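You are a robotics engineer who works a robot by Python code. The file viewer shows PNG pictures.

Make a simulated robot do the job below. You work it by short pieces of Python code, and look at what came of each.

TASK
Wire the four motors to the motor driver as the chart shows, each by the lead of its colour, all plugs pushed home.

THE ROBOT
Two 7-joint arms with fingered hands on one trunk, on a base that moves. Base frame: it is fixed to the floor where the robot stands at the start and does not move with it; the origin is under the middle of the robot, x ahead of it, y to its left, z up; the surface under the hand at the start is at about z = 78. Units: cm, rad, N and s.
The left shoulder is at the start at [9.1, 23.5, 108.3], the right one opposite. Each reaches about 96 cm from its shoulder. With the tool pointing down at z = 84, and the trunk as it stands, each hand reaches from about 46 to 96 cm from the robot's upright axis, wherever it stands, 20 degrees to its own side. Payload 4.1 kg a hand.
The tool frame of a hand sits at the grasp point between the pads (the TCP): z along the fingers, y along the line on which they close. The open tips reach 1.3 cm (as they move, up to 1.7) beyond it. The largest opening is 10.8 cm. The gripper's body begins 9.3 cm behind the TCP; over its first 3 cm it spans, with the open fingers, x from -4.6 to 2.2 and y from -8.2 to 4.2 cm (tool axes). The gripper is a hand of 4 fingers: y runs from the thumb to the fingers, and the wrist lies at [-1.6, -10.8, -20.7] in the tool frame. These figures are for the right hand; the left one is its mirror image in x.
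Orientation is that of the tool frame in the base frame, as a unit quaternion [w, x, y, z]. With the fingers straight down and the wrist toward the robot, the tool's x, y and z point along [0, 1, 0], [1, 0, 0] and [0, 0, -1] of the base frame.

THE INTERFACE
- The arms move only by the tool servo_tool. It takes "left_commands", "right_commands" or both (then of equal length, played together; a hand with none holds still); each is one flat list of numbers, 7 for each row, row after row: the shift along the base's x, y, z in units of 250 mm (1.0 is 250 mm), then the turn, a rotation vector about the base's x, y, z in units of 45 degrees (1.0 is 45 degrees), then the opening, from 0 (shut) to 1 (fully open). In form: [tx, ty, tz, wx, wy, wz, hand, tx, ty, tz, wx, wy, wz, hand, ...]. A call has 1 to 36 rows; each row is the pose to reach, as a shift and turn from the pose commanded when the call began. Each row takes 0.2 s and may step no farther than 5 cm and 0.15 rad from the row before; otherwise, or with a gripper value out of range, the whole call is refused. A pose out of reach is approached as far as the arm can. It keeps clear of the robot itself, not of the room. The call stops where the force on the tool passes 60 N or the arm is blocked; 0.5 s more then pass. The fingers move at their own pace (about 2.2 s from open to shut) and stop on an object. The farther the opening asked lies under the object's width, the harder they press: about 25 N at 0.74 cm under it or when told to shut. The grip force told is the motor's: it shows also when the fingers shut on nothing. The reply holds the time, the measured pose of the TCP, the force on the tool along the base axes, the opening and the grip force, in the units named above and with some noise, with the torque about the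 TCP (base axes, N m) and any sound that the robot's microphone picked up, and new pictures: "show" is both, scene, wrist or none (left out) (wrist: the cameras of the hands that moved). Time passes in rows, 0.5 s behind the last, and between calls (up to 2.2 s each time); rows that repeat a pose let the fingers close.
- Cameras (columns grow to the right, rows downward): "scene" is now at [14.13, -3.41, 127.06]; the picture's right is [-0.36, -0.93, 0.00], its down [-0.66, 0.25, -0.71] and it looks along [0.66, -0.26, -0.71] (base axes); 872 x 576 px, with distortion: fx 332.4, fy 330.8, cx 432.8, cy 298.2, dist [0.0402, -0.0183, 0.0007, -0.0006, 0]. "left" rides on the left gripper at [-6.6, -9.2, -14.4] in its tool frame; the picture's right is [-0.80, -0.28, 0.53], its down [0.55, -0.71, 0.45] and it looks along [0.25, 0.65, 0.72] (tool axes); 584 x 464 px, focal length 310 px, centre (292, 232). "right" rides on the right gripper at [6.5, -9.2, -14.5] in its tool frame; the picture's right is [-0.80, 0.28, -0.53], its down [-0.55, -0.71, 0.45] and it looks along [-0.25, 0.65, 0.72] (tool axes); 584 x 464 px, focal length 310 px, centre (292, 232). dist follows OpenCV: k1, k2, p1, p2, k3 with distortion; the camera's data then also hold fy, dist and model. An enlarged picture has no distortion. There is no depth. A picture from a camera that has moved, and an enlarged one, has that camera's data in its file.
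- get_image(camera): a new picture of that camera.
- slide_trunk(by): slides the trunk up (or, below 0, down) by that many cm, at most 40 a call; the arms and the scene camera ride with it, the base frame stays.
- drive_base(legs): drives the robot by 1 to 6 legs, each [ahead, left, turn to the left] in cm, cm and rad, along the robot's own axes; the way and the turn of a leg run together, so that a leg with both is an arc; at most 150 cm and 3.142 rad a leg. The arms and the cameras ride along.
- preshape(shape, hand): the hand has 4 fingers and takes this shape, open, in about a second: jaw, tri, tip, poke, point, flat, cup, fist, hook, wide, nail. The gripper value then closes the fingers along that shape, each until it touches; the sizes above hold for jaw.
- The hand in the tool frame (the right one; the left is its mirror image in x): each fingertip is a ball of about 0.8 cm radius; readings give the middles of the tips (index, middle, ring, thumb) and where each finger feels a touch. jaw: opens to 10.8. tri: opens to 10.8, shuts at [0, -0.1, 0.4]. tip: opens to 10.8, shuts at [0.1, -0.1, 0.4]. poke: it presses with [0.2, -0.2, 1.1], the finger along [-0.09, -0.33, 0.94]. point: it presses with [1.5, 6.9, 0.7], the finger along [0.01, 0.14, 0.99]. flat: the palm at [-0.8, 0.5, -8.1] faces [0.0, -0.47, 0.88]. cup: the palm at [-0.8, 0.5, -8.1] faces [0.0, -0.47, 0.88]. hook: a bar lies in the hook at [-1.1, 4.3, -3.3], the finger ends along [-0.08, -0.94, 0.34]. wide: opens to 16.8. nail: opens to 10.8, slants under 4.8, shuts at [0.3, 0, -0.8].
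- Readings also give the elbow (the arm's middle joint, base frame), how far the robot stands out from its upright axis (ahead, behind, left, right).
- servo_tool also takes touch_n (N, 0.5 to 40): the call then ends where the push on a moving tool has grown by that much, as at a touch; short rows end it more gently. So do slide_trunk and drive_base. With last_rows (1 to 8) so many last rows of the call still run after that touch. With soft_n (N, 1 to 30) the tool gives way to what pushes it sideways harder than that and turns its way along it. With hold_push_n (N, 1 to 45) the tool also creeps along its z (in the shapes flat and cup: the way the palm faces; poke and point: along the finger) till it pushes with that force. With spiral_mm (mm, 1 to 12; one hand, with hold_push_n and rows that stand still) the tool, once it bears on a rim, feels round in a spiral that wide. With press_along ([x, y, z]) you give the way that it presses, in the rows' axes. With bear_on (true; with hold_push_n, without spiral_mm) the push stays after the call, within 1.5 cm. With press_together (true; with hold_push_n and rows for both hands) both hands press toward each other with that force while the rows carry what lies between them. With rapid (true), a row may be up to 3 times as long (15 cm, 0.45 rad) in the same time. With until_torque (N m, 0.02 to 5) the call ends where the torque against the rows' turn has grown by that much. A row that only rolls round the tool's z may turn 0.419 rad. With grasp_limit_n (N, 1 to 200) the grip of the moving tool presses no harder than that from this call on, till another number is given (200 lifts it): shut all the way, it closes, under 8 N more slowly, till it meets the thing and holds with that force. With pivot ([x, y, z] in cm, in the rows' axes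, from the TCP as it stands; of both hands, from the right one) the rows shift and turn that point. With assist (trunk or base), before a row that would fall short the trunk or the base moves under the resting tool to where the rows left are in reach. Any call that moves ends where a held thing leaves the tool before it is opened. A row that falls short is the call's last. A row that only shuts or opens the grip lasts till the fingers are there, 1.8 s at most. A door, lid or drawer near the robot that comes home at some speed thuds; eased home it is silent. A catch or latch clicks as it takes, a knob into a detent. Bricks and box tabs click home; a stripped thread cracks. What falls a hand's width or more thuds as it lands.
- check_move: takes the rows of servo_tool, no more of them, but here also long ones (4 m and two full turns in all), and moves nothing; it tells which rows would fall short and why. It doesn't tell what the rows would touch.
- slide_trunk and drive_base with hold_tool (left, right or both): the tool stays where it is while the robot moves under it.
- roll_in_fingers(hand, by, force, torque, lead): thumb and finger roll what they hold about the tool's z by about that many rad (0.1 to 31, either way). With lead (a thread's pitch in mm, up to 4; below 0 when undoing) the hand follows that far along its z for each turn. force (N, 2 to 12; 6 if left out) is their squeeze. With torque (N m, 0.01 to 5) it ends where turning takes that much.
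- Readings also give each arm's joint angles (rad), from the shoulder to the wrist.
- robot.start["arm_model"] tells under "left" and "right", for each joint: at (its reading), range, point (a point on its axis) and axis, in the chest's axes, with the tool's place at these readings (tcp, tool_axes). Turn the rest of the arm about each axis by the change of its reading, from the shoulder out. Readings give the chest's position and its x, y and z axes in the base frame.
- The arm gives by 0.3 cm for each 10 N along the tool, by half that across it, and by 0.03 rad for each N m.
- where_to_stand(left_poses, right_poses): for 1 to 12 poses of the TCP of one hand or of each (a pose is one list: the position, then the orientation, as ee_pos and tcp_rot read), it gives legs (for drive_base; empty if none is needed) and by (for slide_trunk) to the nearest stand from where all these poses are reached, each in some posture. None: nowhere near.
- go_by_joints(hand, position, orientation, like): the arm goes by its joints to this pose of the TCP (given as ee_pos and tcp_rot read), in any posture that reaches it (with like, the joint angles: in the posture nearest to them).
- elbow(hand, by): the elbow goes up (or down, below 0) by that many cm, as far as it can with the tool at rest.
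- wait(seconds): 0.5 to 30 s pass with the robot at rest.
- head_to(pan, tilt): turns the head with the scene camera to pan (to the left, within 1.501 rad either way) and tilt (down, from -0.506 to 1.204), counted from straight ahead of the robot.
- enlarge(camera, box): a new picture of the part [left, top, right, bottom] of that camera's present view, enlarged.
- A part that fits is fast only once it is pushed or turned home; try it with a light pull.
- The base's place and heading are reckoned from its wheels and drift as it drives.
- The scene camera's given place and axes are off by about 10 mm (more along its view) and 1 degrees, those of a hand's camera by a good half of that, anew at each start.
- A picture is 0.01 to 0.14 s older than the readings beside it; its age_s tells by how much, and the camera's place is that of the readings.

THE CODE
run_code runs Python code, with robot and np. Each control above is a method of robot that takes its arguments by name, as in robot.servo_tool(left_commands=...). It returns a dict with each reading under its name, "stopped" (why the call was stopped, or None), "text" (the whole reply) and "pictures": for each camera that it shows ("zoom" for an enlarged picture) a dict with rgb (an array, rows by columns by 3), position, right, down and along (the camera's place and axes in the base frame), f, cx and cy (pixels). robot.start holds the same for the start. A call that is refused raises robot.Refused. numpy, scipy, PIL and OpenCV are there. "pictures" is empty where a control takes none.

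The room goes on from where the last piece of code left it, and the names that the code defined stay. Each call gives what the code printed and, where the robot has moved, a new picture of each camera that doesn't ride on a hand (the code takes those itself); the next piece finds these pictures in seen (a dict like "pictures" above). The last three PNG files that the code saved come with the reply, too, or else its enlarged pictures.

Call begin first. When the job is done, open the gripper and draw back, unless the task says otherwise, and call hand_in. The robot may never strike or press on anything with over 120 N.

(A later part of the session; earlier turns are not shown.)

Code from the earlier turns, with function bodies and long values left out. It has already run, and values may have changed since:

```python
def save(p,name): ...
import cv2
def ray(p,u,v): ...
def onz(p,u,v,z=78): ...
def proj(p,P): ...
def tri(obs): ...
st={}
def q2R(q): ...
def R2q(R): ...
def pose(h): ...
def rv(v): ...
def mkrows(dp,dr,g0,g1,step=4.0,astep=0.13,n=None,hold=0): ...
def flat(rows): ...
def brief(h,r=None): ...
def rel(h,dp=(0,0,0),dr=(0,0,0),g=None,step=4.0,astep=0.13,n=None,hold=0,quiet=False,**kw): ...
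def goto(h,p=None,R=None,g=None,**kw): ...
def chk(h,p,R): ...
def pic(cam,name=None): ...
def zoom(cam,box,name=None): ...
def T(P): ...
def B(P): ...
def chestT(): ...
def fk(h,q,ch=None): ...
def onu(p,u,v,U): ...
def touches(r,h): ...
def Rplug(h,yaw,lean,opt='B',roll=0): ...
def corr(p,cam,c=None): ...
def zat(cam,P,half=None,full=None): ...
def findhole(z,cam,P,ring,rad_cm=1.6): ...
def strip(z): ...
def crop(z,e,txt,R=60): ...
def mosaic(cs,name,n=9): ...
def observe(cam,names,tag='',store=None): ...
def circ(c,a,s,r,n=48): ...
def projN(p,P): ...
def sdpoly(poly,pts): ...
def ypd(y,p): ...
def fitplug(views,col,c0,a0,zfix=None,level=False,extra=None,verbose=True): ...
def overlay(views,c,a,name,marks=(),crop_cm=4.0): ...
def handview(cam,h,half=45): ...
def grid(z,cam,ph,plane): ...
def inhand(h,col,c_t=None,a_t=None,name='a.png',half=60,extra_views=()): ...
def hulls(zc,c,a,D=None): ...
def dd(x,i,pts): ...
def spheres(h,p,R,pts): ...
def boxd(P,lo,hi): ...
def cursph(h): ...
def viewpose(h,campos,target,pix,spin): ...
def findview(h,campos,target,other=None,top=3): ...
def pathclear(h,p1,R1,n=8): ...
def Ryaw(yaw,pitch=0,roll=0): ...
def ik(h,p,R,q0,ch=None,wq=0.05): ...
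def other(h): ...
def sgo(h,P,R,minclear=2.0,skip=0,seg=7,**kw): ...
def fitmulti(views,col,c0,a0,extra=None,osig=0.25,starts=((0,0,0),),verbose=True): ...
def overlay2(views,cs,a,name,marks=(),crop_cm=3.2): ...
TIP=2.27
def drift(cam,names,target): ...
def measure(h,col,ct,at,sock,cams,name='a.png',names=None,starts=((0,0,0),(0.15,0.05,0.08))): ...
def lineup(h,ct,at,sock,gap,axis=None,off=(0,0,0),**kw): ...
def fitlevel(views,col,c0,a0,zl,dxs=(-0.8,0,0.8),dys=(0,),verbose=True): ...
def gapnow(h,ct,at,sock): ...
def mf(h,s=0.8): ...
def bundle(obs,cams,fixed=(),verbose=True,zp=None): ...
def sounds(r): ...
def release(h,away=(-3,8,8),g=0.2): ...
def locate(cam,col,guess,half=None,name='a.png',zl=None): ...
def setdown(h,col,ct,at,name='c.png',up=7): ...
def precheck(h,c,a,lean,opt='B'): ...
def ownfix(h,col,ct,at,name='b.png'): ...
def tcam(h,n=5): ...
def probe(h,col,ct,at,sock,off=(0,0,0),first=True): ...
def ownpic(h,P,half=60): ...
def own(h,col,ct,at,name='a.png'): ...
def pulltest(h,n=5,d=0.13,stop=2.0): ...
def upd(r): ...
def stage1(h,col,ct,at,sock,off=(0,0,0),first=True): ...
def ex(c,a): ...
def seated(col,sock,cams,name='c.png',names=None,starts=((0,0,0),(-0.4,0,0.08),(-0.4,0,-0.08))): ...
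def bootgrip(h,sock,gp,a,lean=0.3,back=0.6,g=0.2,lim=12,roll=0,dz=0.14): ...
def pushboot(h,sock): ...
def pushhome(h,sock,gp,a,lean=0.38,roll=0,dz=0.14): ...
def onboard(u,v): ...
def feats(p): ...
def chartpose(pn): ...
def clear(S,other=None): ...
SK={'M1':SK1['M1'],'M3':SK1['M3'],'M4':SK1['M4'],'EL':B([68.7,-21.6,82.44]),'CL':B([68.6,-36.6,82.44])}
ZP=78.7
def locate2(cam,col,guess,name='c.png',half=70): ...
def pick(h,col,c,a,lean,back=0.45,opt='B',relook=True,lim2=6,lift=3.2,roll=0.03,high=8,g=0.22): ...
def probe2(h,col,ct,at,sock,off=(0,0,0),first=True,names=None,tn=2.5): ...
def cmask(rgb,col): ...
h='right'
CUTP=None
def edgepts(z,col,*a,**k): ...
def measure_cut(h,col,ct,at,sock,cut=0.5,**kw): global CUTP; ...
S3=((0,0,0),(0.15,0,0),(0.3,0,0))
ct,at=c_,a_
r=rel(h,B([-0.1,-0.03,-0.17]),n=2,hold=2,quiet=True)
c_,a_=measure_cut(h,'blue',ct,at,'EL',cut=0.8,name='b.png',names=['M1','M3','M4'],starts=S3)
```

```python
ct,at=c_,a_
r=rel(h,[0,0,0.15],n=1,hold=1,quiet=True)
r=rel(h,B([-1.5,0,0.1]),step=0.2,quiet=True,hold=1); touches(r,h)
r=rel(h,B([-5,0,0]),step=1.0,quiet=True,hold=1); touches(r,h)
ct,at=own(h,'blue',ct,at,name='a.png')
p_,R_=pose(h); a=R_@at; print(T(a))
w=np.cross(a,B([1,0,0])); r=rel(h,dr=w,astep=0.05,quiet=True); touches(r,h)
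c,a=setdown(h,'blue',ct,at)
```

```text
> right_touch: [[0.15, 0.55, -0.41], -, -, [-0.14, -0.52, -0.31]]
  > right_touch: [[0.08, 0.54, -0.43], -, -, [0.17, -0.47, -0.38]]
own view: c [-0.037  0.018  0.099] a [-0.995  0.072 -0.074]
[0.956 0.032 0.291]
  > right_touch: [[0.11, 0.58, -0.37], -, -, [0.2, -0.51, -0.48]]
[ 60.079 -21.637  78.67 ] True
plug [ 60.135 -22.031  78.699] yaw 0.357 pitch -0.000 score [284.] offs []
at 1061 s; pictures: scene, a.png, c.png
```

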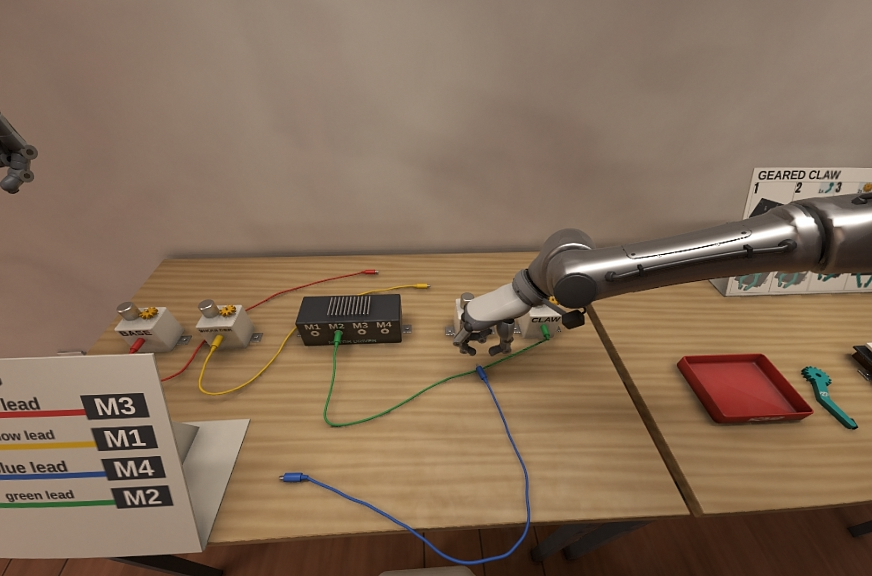

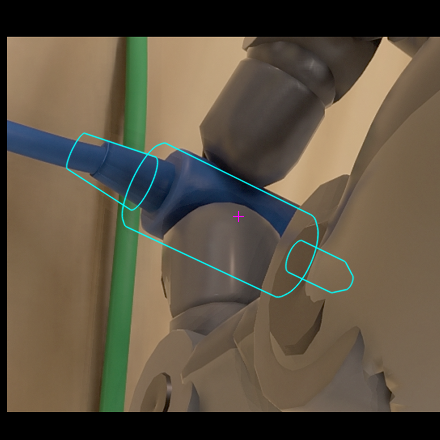

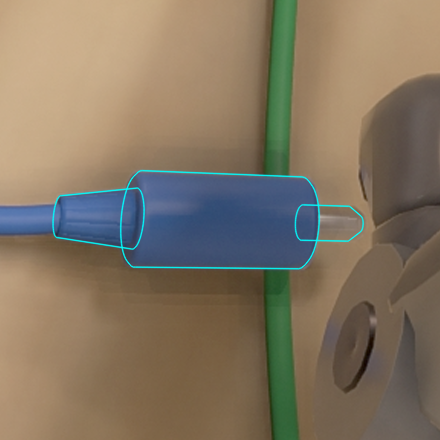

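```python
VV=[(h,zat(h,c,half=70)),('scene',zat('scene',c))]
cs,a3=fitmulti(VV,'blue',c+[0,0,0.15],a*0.99+[0,0,0.12],starts=((0,0,0),(0,0,-0.1))); overlay2(VV,cs,a3,'c.png')
print(precheck(h,c,a,0.36))
```

```text
plug [ 60.272 -21.896  78.309] yaw 0.336 pitch 0.083 score [233. 181.] offs [ 0.33 -0.11]
every row is in reach margin 0.35 [-0.9  0.5  0.5  2.1  5.4  5.9  7.7 13.   9.4 11.5 17.3 24.4 27.3 27.3 32.2 34.3]
True
at 1061 s; pictures: scene, c.png
```

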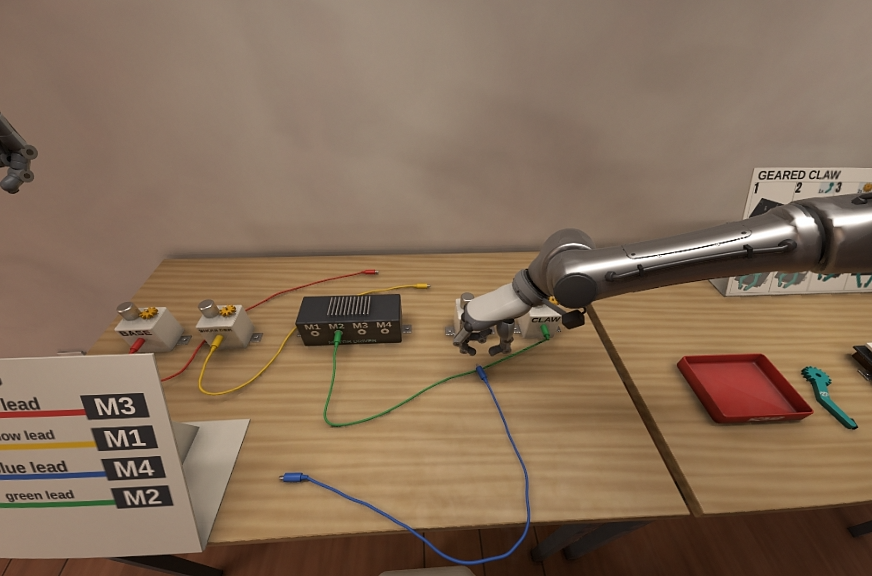

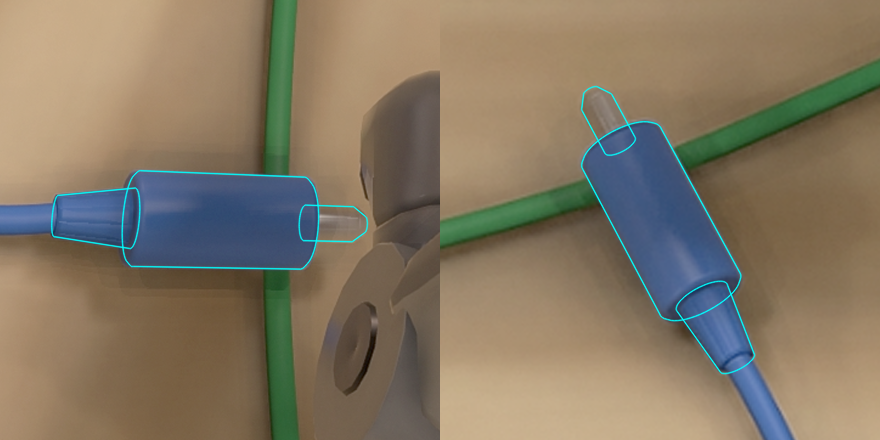

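```python
ok=pick(h,'blue',c,a,0.34,back=0.55,lim2=8,high=6); print(ok)
p_,R_=pose(h); ct0=np.array([-0.3,0,-0.3]); at0=np.array([-np.cos(0.26),0,np.sin(0.26)])
ct,at=own(h,'blue',ct0,at0,name='c.png')
```

```text
plug [ 60.32  -21.981  78.699] yaw 0.389 pitch 0.000 score [167.] offs []
  > right_touch: [[0.52, 1.69, 0.08], -, -, [0.49, -1.51, 0.07]]
[ 60.222 -22.064  78.19 ] [ 60.24 -21.99  78.6 ]
right: p=[ 49.12 -41.19  78.16] q=[ 0.169 -0.017  0.985  0.02 ] F=[-0.3  0.4  4.7] T=[-0.03  0.04  0.02] w=0.98 gf=5.1
  > right_touch: [[0.38, 0.79, -0.37], -, -, [0.27, -0.59, -0.53]]
  > right_touch: [[0.26, 0.71, -0.71], -, -, [0.13, -0.49, -0.78]]
right: p=[ 49.1  -40.97  81.25] q=[ 0.169 -0.017  0.985  0.02 ] F=[ 0.2 -1.   0. ] T=[-0.01 -0.01  0.01] w=1.0 gf=3.7
  > right_touch: [[0.26, 0.76, -0.74], -, -, [0.29, -0.5, -0.81]]
True
own view: c [ 0.289  0.021 -0.655] a [-0.957 -0.008  0.289]
at 1072 s; pictures: scene, a.png, b.png, c.png
```

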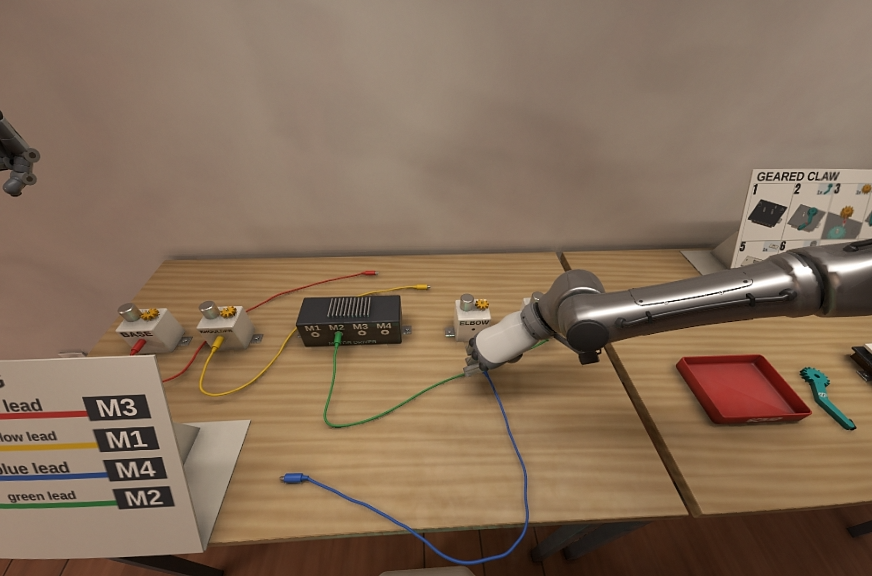

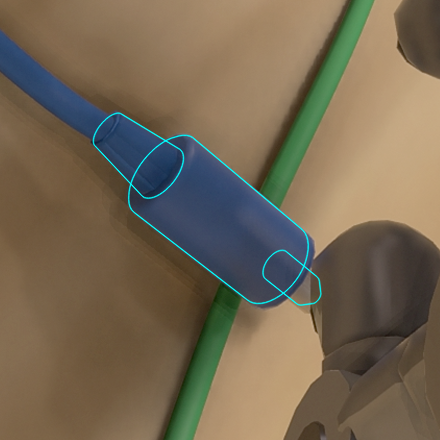

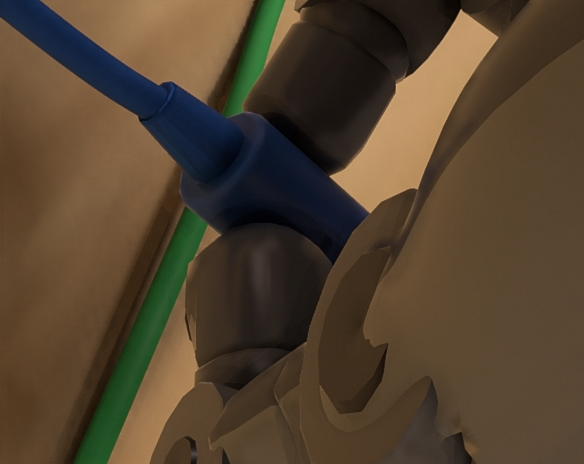

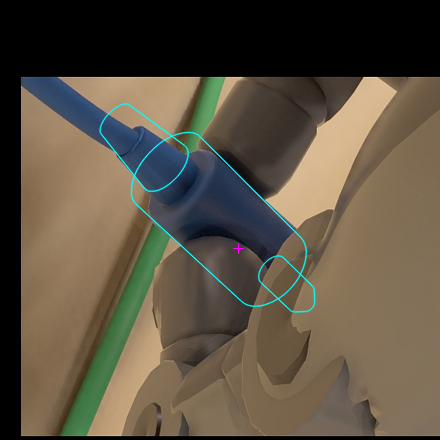

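```python
Rm=Rplug(h,0,0.14); r=goto(h,B([62.3,-21.4,82.6]),Rm,step=0.8,astep=0.06,quiet=True,hold=2); touches(r,h)
ct=np.array([-0.1,0.05,-0.5]); at=np.array([-0.957,0,0.289])
S5=((-0.15,0,0),(0,0,0),(0.15,0,0),(0.3,0,0))
ct,at=measure(h,'blue',ct,at,'EL',['scene'],name='a.png',names=['M1','M3','M4'],starts=S5)
print(st[h+'_grip_force'])
```

```text
> right_touch: [[0.36, 0.7, -0.68], -, -, [0.2, -0.46, -0.79]]
scene  ['M1', 'M3', 'M4']
plug [ 61.246 -21.37   83.468] yaw -0.012 pitch -0.115 score [67. 88.] offs [-0.18 -0.69]
drift [[0.0, 0.0, 0.0], [-0.01, 0.0, -0.01]] resid [[0.28, 0.03, 0.19], [-0.29, -0.03, -0.19]]
in tool [ 0.652  0.247 -1.049] [-0.966 -0.012  0.257]  tip-socket [-4.892  0.107  0.87 ] axis [ 0.993 -0.012 -0.115]
4.0
at 1075 s; pictures: scene, a.png
```

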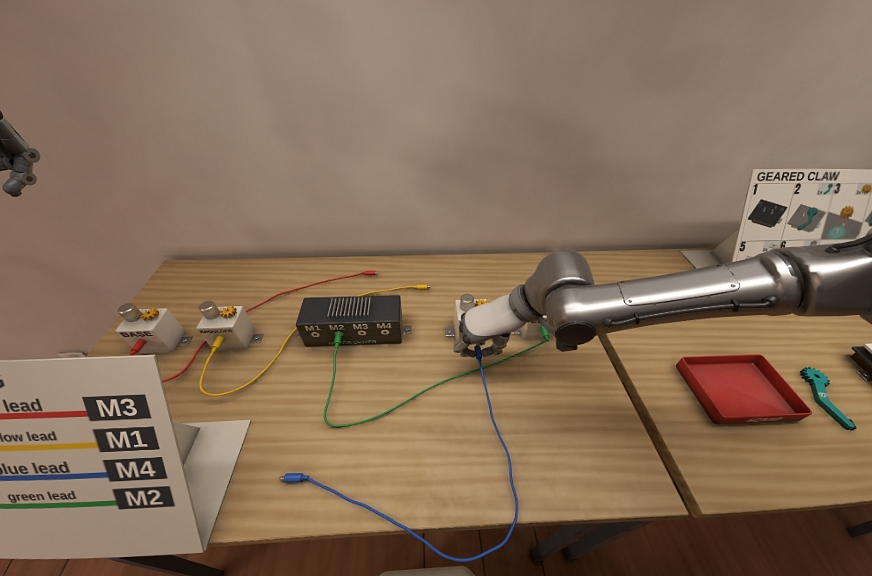

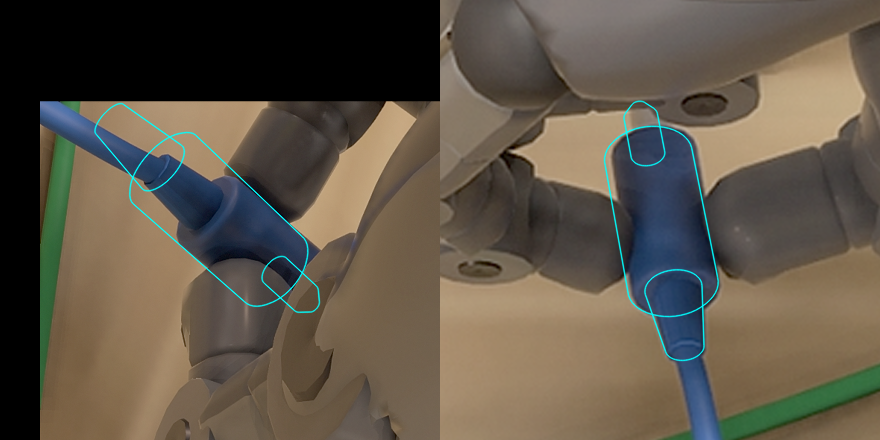

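```python
def measure2(h,col,ct,at,sock,name='a.png',names=None,starts=((0,0,0),(0.2,0,0)),cut=None,osig=0.04):
    global CUTP
    p_,R_=pose(h); c0=p_+R_@ct; VV=[]; sh=[]
    for cam in [h,'scene']:
        z=zat(cam,c0,half=60 if cam==h else None)
        if cam=='scene':
            s=drift(cam,names or list(SK),SK[sock]); z=dict(z); z['position']=z['position']+s
        VV.append((cam,z))
    if cut is not None: CUTP=p_+R_@(ct+cut*at)+[0,0,0.3]
    try: cs,a=fitmulti(VV,col,c0,R_@at,starts=starts,osig=osig,extra=lambda c,a:np.r_[0.5*((R_.T@(c-p_))[1]-0.04)])
    finally: CUTP=None
    A=np.zeros((3,3));b=np.zeros(3);Ms=[]
    for (cam,z),c in zip(VV,cs):
        d=c-corr(z,cam)['position'];d/=np.linalg.norm(d);M=np.eye(3)-np.outer(d,d);A+=M;b+=M@c;Ms.append(M)
    A+=0.02*np.eye(3);b+=0.02*cs[0]
    c=np.linalg.solve(A,b)
    print('in tool',R_.T@(c-p_),R_.T@a,' tip-socket',T(c+a*TIP-SK[sock]),'axis',T(a))
    overlay2(VV,cs,a,name,marks=[SK[sock]])
    return R_.T@(c-p_),R_.T@a
ct=np.array([-0.2,0.05,-0.6]); at=np.array([-0.96,0,0.27])
ct,at=measure2(h,'blue',ct,at,'EL',names=['M1','M3','M4'])
```

```text
scene  ['M1', 'M3', 'M4']
plug [ 62.3   -21.375  83.33 ] yaw -0.005 pitch -0.098 score [91. 93.] offs [-0.02  0.08]
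in tool [-0.001  0.17  -0.66 ] [-0.971 -0.005  0.241]  tip-socket [-4.185  0.044  0.619] axis [ 0.995 -0.005 -0.097]
at 1075 s; pictures: a.png
```

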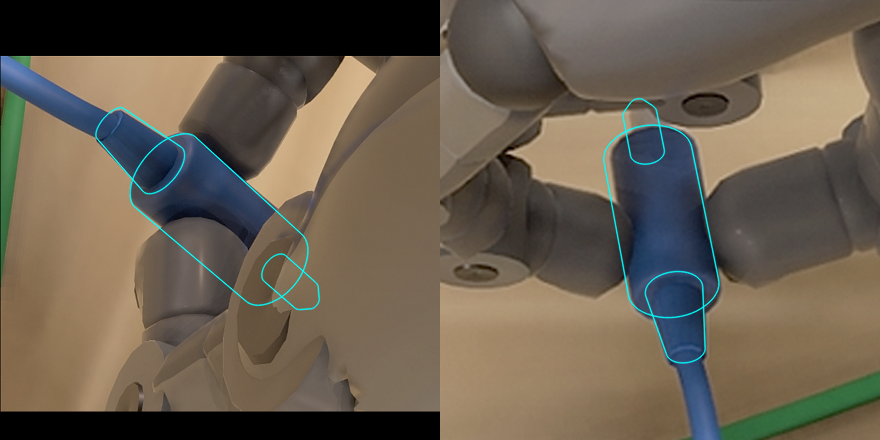

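```python
def lineup2(h,ct,at,sock,gap,roll,pitch=0,off=(0,0,0),**kw):
    ax=B([np.cos(pitch),0,np.sin(pitch)]); lean=np.arctan2(at[2],abs(at[0]))
    R0=Rplug(h,0,lean+pitch,roll=roll); a=R0@at; w=np.cross(a,ax); Rn=rv(w)@R0
    P=SK[sock]+B(off)-B([gap,0,0])-ax*TIP-Rn@ct
    kw.setdefault('step',0.6); kw.setdefault('touch_n',4); kw.setdefault('astep',0.05); kw.setdefault('quiet',True)
    t=chk(h,P,Rn).split('\n')[0]
    if 'every row' not in t: print(t); return None
    r=goto(h,P,Rn,**kw); touches(r,h)
    for k in range(2):
        if r['stopped'] or np.linalg.norm(P-pose(h)[0])<0.05: break
        r=goto(h,P,Rn,quiet=True,hold=1)
    if r['stopped']: print(r['stopped'])
    return r
r=lineup2(h,ct,at,'EL',2.2,0.3)
upd(robot.wait(seconds=0.5))
ct,at=measure2(h,'blue',ct,at,'EL',names=['M1','M3','M4']); print(st[h+'_grip_force'],clear(cursph(h)).round(1))
```

```text
> right_touch: [[0.33, 0.79, -0.7], -, -, [0.13, -0.5, -0.71]]
scene  ['M1', 'M3', 'M4']
plug [ 64.143 -21.507  82.422] yaw 0.037 pitch -0.004 score [104.  58.] offs [0.01 0.03]
in tool [ 0.219 -0.021 -0.725] [-0.966  0.029  0.258]  tip-socket [-2.341 -0.025 -0.026] axis [ 0.999  0.037 -0.004]
3.9 [ 1.9  2.6  2.6  0.1  1.4  3.1  5.9 11.2 10.6 10.6 17.6 24.8 27.8 28.  32.9 35. ]
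at 1079 s; pictures: scene, a.png
```

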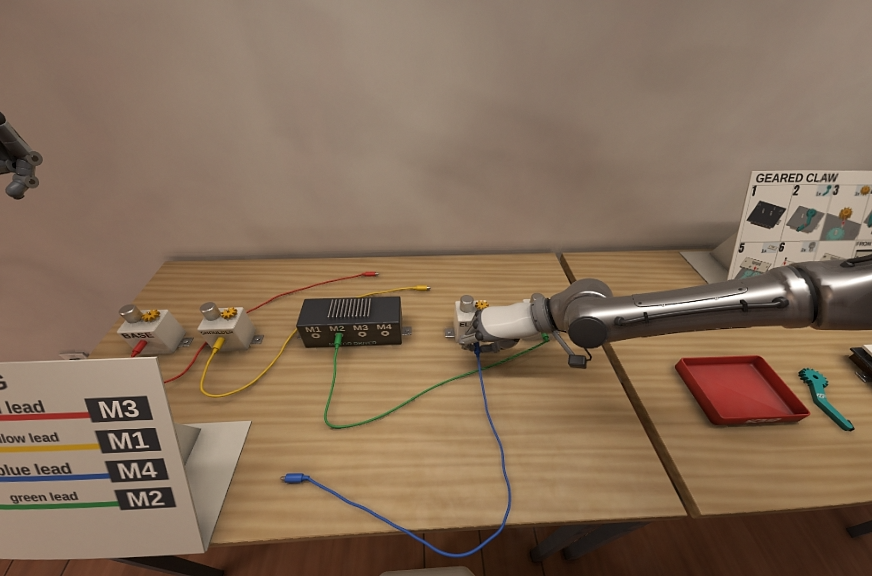

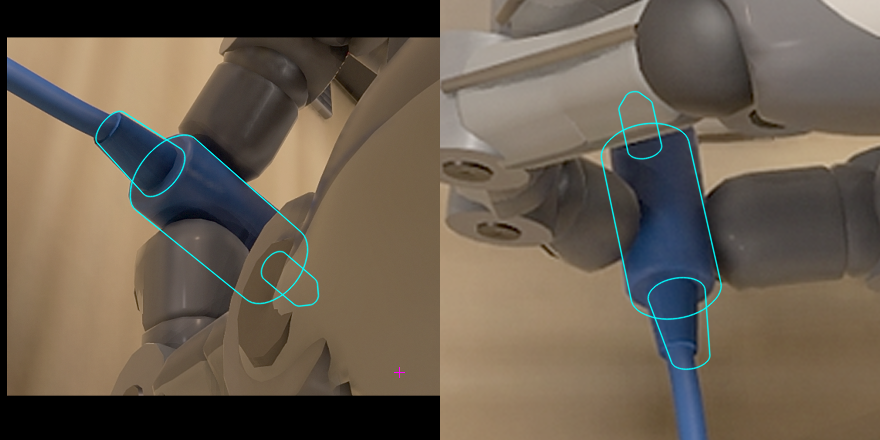

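```python
ct,at=measure2(h,'blue',np.array([0,0.12,-0.66]),np.array([-0.97,0,0.243]),'EL',names=['M1','M3','M4'],cut=0.5,starts=((0,0,0),(0.15,0,0),(-0.1,0,0)))
```

```text
scene  ['M1', 'M3', 'M4']
plug [ 64.221 -21.518  82.457] yaw -0.026 pitch 0.057 score [94. 60.] offs [ 0.03 -0.05]
in tool [ 0.094 -0.021 -0.757] [-0.983 -0.012  0.184]  tip-socket [-2.231 -0.184  0.17 ] axis [ 0.998 -0.026  0.057]
at 1079 s; pictures: a.png
```

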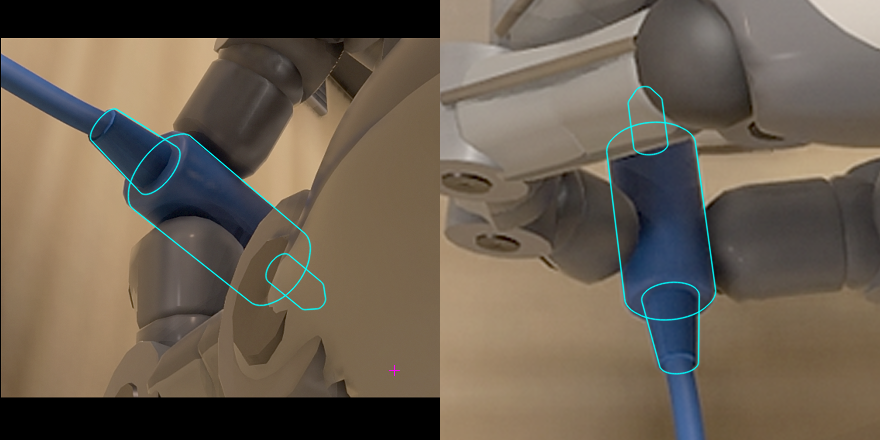

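```python
ct=np.array([0.08,-0.02,-0.75]); at=np.array([-0.98,-0.008,0.2]); at/=np.linalg.norm(at)
r=lineup2(h,ct,at,'EL',0.6,0.3)
upd(robot.wait(seconds=0.5))
ct,at=measure2(h,'blue',ct,at,'EL',names=['M1','M3','M4'],cut=0.5,starts=((0,0,0),(0.15,0,0))); print(st[h+'_grip_force'],st.get(h+'_touch'))
```

```text
> right_touch: [[0.31, 0.71, -0.68], -, -, [0.17, -0.5, -0.85]]
scene  ['M1', 'M3', 'M4']
plug [ 65.958 -21.334  82.343] yaw -0.023 pitch 0.023 score [90. 62.] offs [0.   0.05]
in tool [ 0.001  0.053 -0.596] [-0.984 -0.018  0.176]  tip-socket [-0.524  0.024 -0.057] axis [ 0.999 -0.023  0.023]
3.5 [[0.25, 0.65, -0.72], None, None, [0.3, -0.53, -0.8]]
at 1083 s; pictures: scene, a.png
```

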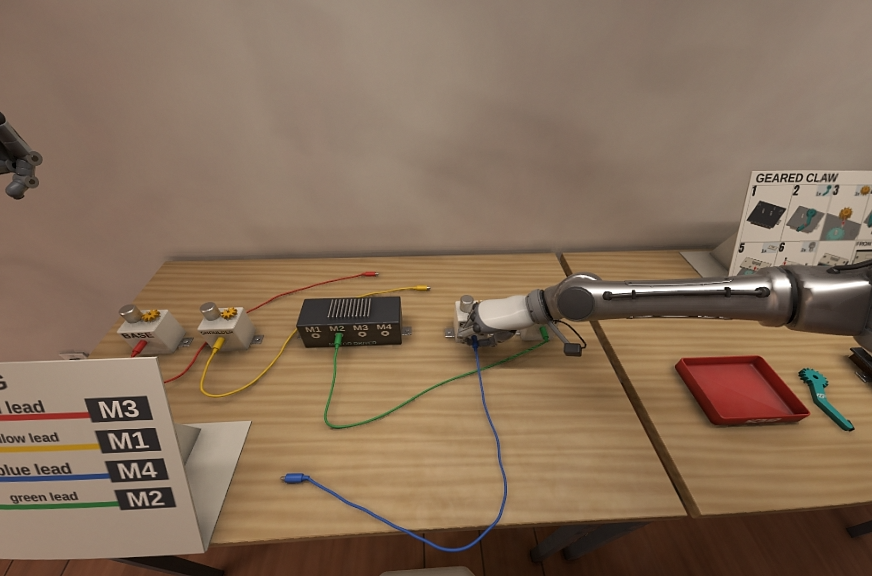

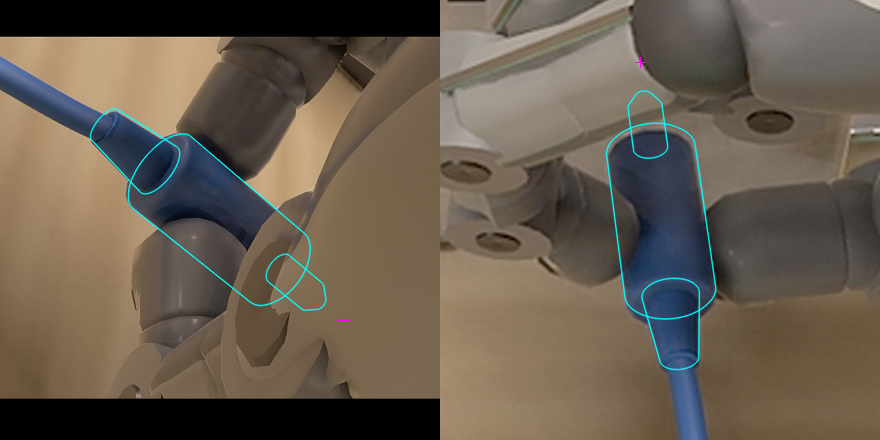

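```python
r=rel(h,[0,0,0.04],n=1,hold=1,quiet=True)
r=rel(h,B([1.1,0,0]),step=0.08,touch_n=3.5,quiet=True); print('stopped' if r['stopped'] else 'no touch',st.get(h+'_touch'),st[h+'_grip_force']); upd(robot.wait(seconds=0.5)); gapnow(h,ct,at,'EL')
c_,a_=measure2(h,'blue',ct,at,'EL',names=['M1','M3','M4'],cut=0.9,starts=((0,0,0),(0.15,0,0),(-0.15,0,0)))
```

```text
stopped [[0.29, 0.71, -0.76], None, [-2.98, 1.57, -3.19], [0.13, -0.61, -0.72]] 6.6
tip-socket [ 0.092  0.09  -0.056] F [-0.324  0.308  2.3  ]
scene  ['M1', 'M3', 'M4']
plug [ 66.55  -21.268  82.419] yaw -0.015 pitch 0.017 score [92. 72.] offs [-0.    0.03]
in tool [-0.002  0.085 -0.668] [-0.983 -0.014  0.184]  tip-socket [0.081 0.114 0.007] axis [ 1.    -0.015  0.017]
at 1087 s; pictures: scene, a.png
```

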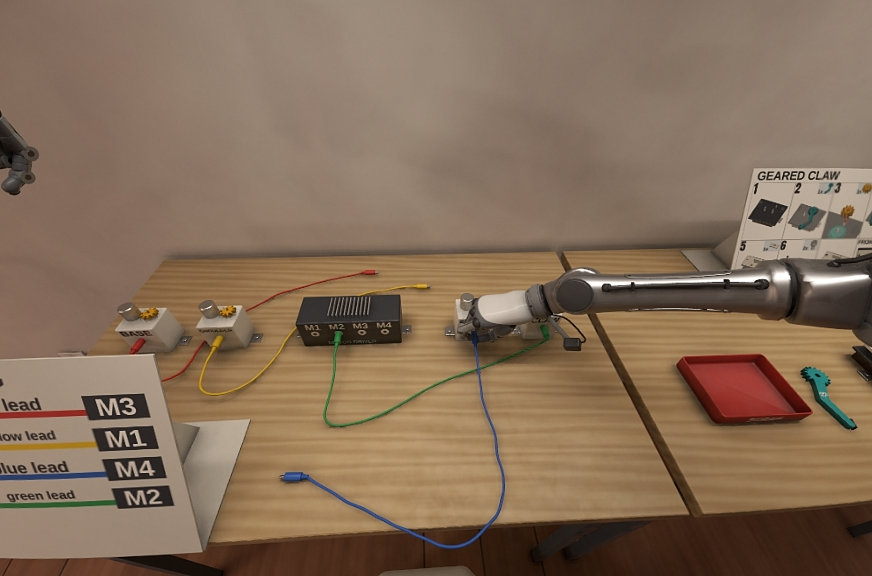

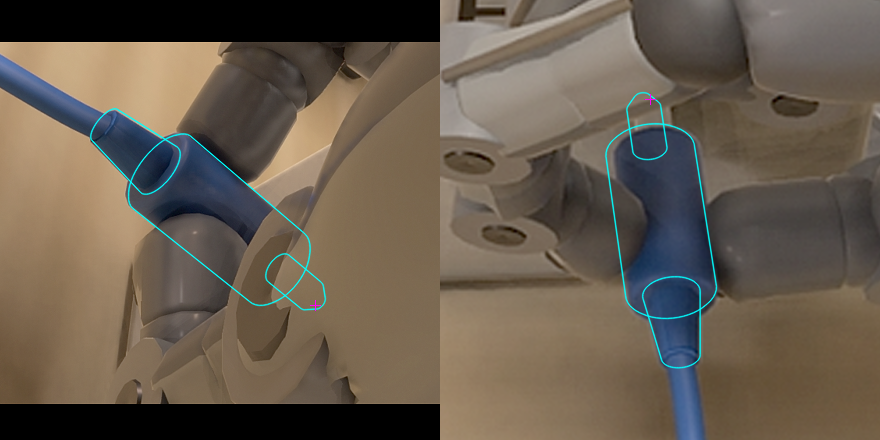

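```python
ct,at=c_,a_
r=rel(h,B([-0.05,-0.1,0]),n=1,hold=2,quiet=True)
r=rel(h,B([0.6,0,0]),step=0.06,touch_n=5,quiet=True); print('stopped' if r['stopped'] else 'no touch',st.get(h+'_touch'),st[h+'_grip_force']); upd(robot.wait(seconds=0.5)); gapnow(h,ct,at,'EL')
c_,a_=measure2(h,'blue',ct,at,'EL',names=['M1','M3','M4'],cut=0.9,starts=((0,0,0),(0.15,0,0),(-0.15,0,0)))
```

```text
no touch [[0.3, 0.75, -0.72], None, [-2.98, 1.59, -3.11], [0.18, -0.48, -0.82]] 7.5
tip-socket [ 0.337 -0.124  0.137] F [-4.585  1.217  2.6  ]
scene  ['M1', 'M3', 'M4']
plug [ 66.863 -21.404  82.334] yaw 0.031 pitch 0.024 score [102.  76.] offs [-0.01  0.04]
in tool [-0.007  0.122 -0.415] [-0.981  0.031  0.191]  tip-socket [ 0.392  0.088 -0.073] axis [0.999 0.031 0.024]
at 1091 s; pictures: scene, a.png
```

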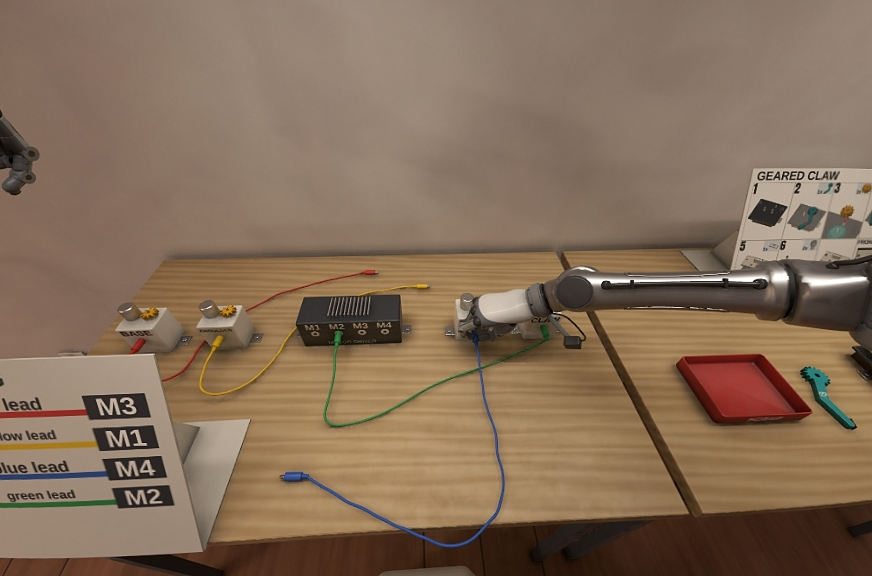

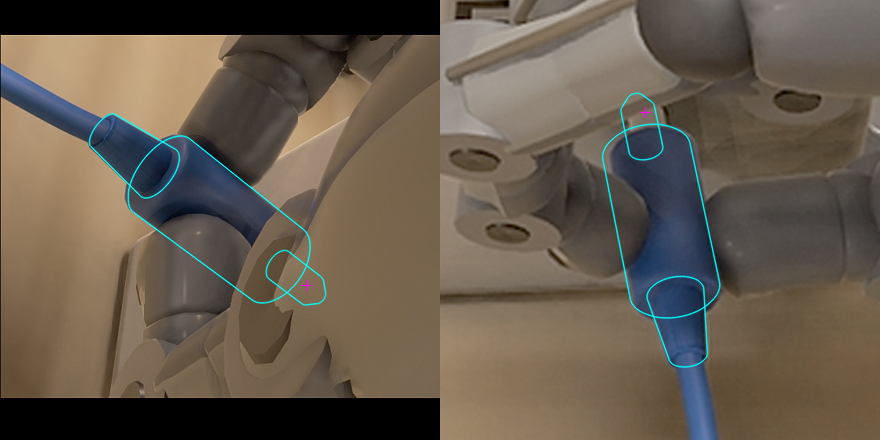

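```python
ct,at=c_,a_
r=rel(h,B([0.25,0.04,0]),step=0.05,touch_n=4,quiet=True); sounds(r); print('stopped' if r['stopped'] else 'no touch',st.get(h+'_touch'),st[h+'_grip_force']); upd(robot.wait(seconds=0.5)); gapnow(h,ct,at,'EL')
c_,a_=measure2(h,'blue',ct,at,'EL',names=['M1','M3','M4'],starts=((0,0,0),(0.15,0,0),(-0.15,0,0)))
save(zat('scene',SK['EL']-B([1,0,0]),half=36),'b.png')
```

```text
text: []
no touch [[0.37, 0.65, -0.68], None, [-3.04, 1.61, -3.19], [0.18, -0.49, -0.84]] 8.3
tip-socket [ 0.602  0.242 -0.218] F [-5.657 -0.232  3.4  ]
scene  ['M1', 'M3', 'M4']
plug [ 66.799 -21.349  82.292] yaw 0.016 pitch 0.029 score [102.  93.] offs [ 0.01 -0.05]
in tool [ 0.197  0.06  -0.632] [-0.983  0.017  0.183]  tip-socket [ 0.359  0.095 -0.067] axis [0.999 0.016 0.029]
at 1093 s; pictures: scene, a.png, b.png
```

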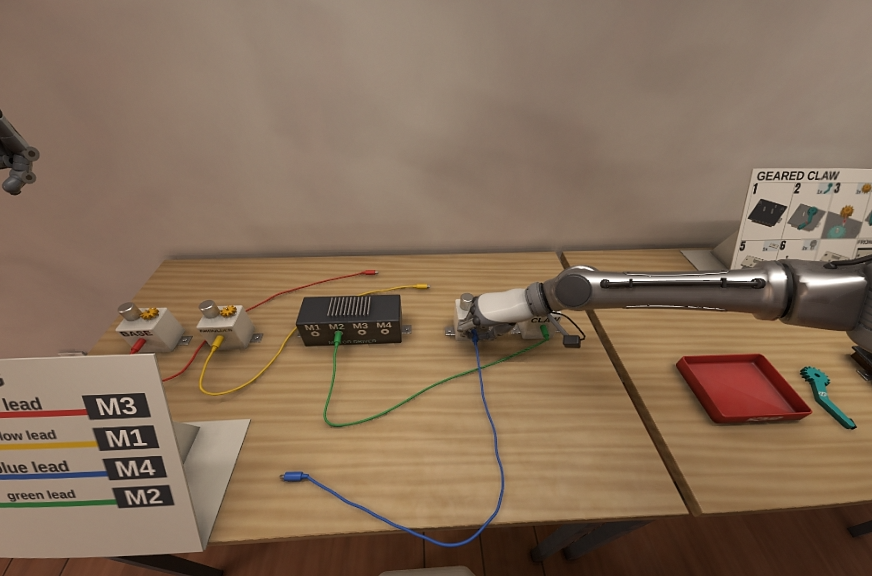

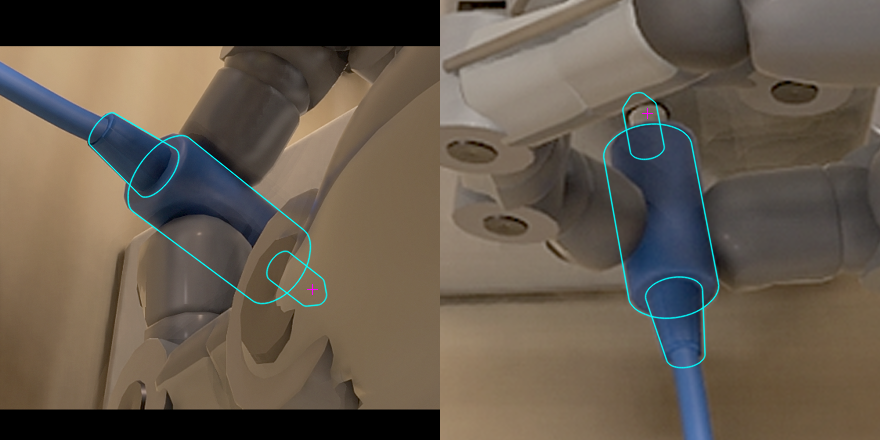

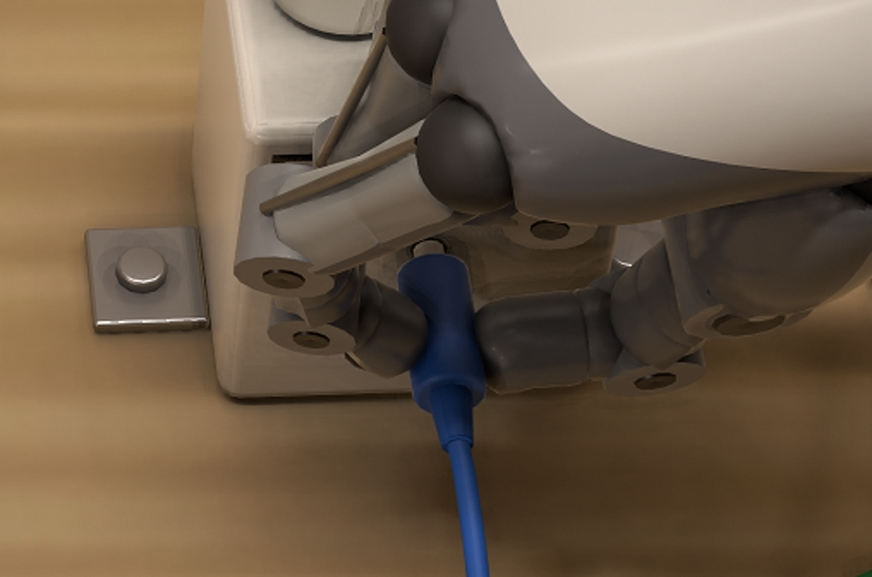

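```python
r=rel(h,B([-0.15,0,0.05]),n=1,hold=1,quiet=True)
r=rel(h,g=0.2,n=8,quiet=True); touches(r,h); sounds(r)
r=rel(h,B([-1.0,-0.8,4.5]),step=0.7,touch_n=4,quiet=True); touches(r,h); sounds(r); print(r['stopped'])
upd(robot.wait(seconds=0.5))
gp,a=seated('blue','EL',['right','scene'],names=['M1','M3','M4'])
```

```text
> right_touch: [-, -, [-2.72, -0.44, -3.44], -]
  text: []
  text: []
None
right  ['M3', 'M4']
scene  ['M1', 'M3', 'M4']
plug [ 66.993 -21.372  82.309] yaw -0.016 pitch 0.067 score [163. 143.] offs [0.05 0.07]
EL gap [0.45 0.5 ] axis [ 0.998 -0.016  0.067]
at 1100 s; pictures: scene, c.png
```

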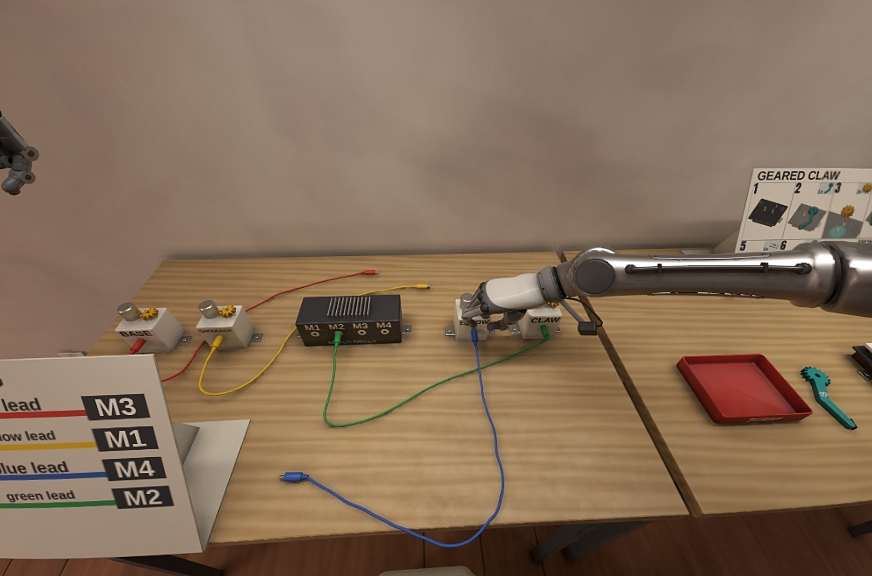

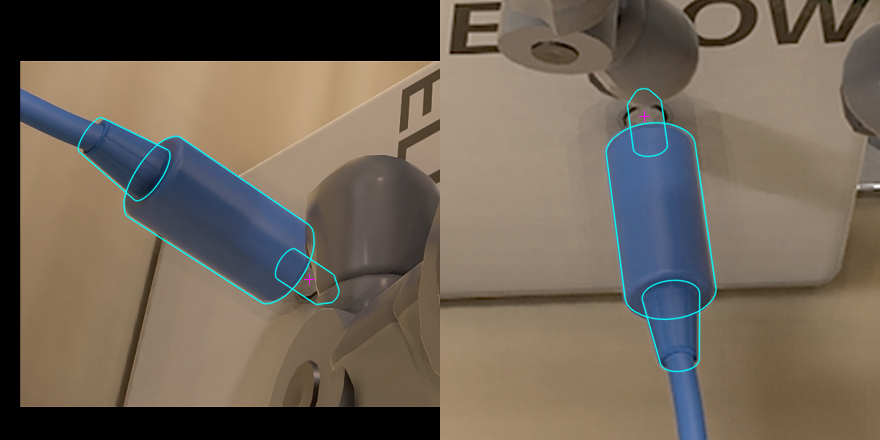

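```python
r=rel(h,B([-2,0,0]),quiet=True,step=1)
ok=pushhome(h,'EL',gp-0.03,a); print('snap',ok)
```

```text
place error [-0.06   0.027  0.168]
right: p=[ 54.39 -42.29  81.79] q=[ 0.188  0.17   0.967 -0.034] F=[-1.6  0.7 -0.4] T=[0.   0.02 0.01] w=0.0 gf=5.4
  > right_touch: [[0.17, 0.26, -0.63], -, -, [0.1, -0.29, -0.52]]
[[0.33, 0.82, -0.76], [-0.84, -0.35, -6.19], [-2.67, -0.56, -7.04], [0.26, -0.82, -0.92]]
pinch [ 0.135 -0.015 -0.575] rel socket [-3.56   0.06  -0.169]
  text: []
8 moved [ 0.169 -0.056 -0.04 ] F [-8.505 -1.472 -1.7  ] 0.05 12.1 [[0.19, 0.37, -0.57], None, None, [-0.1, -0.4, -0.43]]
  text: ['heard: snap']
14 moved [ 0.782 -0.047  0.06 ] F [-9.231 -1.521  0.5  ] 0.04 11.6 [[0.17, 0.32, -0.59], None, None, [-0.12, -0.45, -0.35]]
  text: []
14 moved [ 0.805 -0.05   0.07 ] F [-14.47   -2.027   0.   ] 0.09 12.2 [[0.28, 0.24, -0.74], None, None, [-0.17, -0.38, -0.33]]
snap True
at 1114 s; pictures: scene, a.png
```

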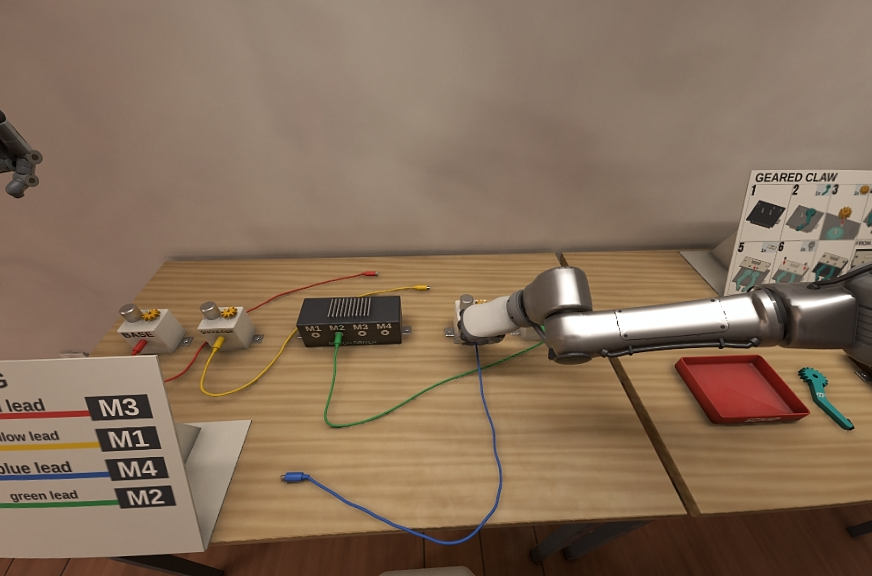

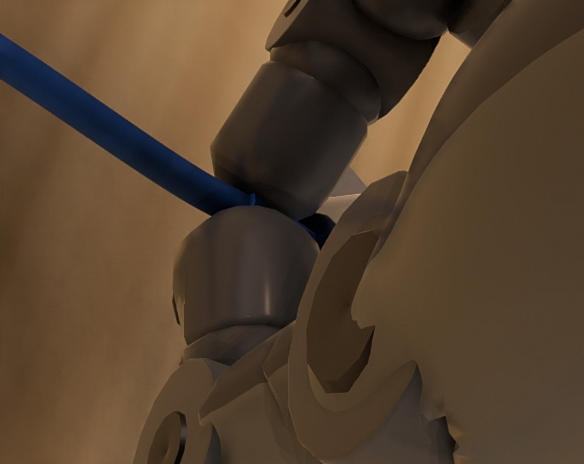

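```python
release(h,away=(-2,-3,7))
upd(robot.wait(seconds=0.5))
gp,a=seated('blue','EL',['right','scene'],names=['M1','M3','M4'])
```

```text
text: []
right: p=[ 53.71 -42.09  86.92] q=[ 0.188  0.171  0.967 -0.034] F=[0.5 1.  0.1] T=[ 0.01  0.05 -0.03] w=2.25 gf=0.1
  text: []
right  ['M1', 'M3', 'M4']
scene  ['M1', 'M3', 'M4']
plug [ 67.548 -21.436  82.395] yaw 0.026 pitch 0.020 score [ 90. 210.] offs [0.06 0.07]
EL gap [-0.11 -0.06] axis [0.999 0.026 0.02 ]
at 1122 s; pictures: scene, c.png
```

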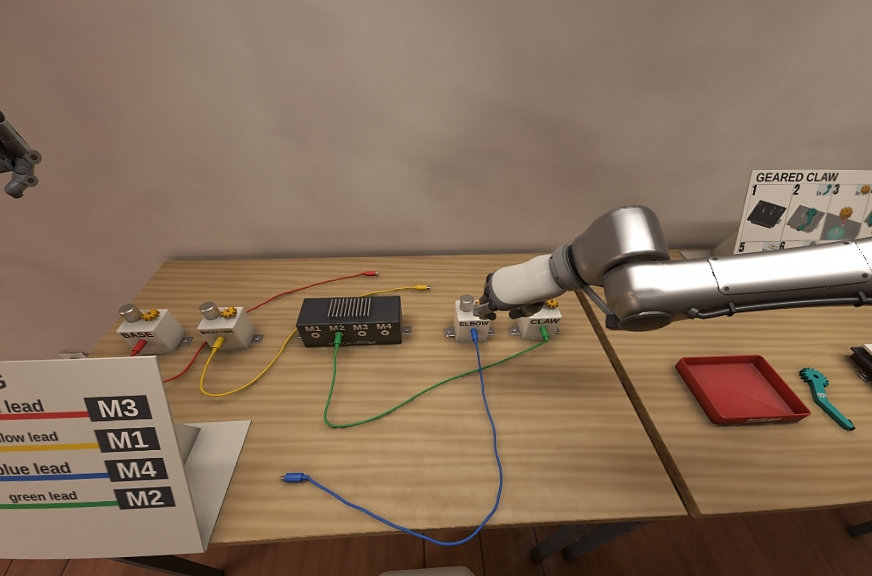

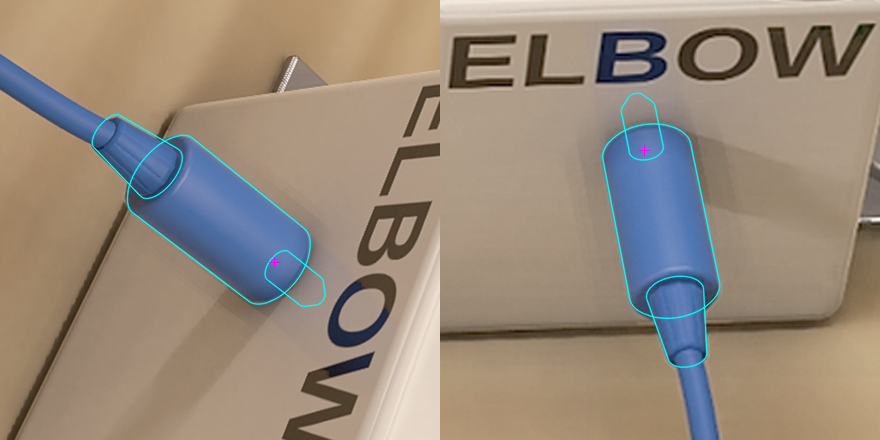

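```python
print(T(pose('right')[0]),st['right_joint angles'],T(st['right_elbow']),T(st['left_elbow']),st['left_joint angles'])
print({k:v for k,v in st.items() if 'base' in k or 'chest' in k})
cy,ay=locate2('scene','yellow',B([86,-11,ZP]),name='a.png',half=50)
cr,ar=locate2('scene','red',B([88,3,ZP]),name='b.png',half=50)
cb,ab=locate2('scene','blue',B([41.5,10,ZP]),name='c.png',half=50)
```

```text
[ 62.706 -24.474  93.86 ] [1.276, 1.321, -1.522, 2.389, 1.044, -0.555, -0.112] [ 40.62  -64.496 122.82 ] [ 21.953  48.914 134.63 ] [2.046, 1.827, -1.723, 1.991, 1.888, -1.269, 0.246]
{'chest position': [5.71, -12.45, 118.21], 'chest axes': [[0.9434, -0.3318, -0.003], [0.3318, 0.9434, -0.0006], [0.0031, -0.0004, 1.0]]}
not found
plug [92.288  2.781 78.7  ] yaw -1.559
plug [42.627 10.889 78.7  ] yaw 1.529
at 1122 s; pictures: a.png, b.png, c.png
```

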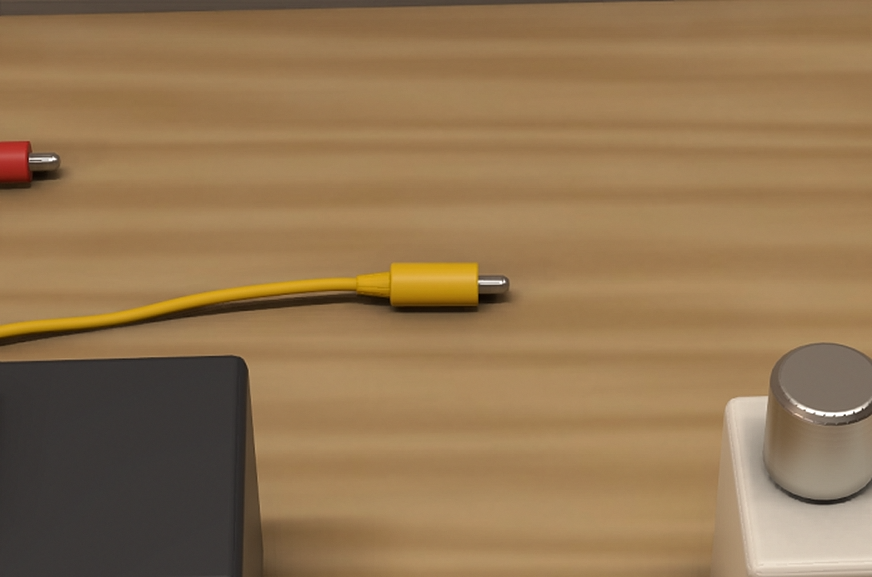

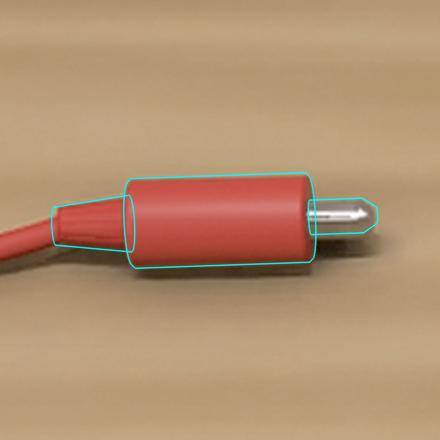

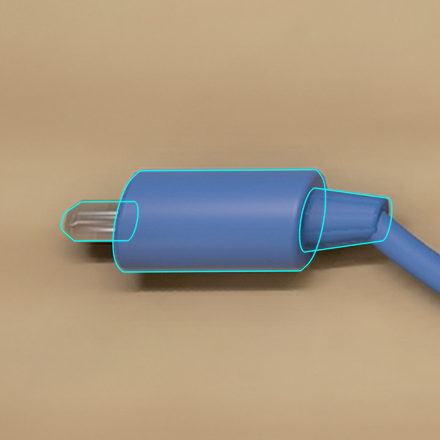

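```python
z=zat('scene',B([86,-11,ZP]),half=50); hsv=cv2.cvtColor(z['rgb'],cv2.COLOR_RGB2HSV)
print(hsv[285,435],hsv[270,435],hsv[300,435],hsv[200,435],hsv[350,435],hsv[315,435])
```

```text
[ 21 215 200] [ 22 218 215] [ 19 236 136] [ 16 123 156] [ 17 122 161] [ 16 123 110]
at 1122 s; pictures: 1699_zoom.png
```

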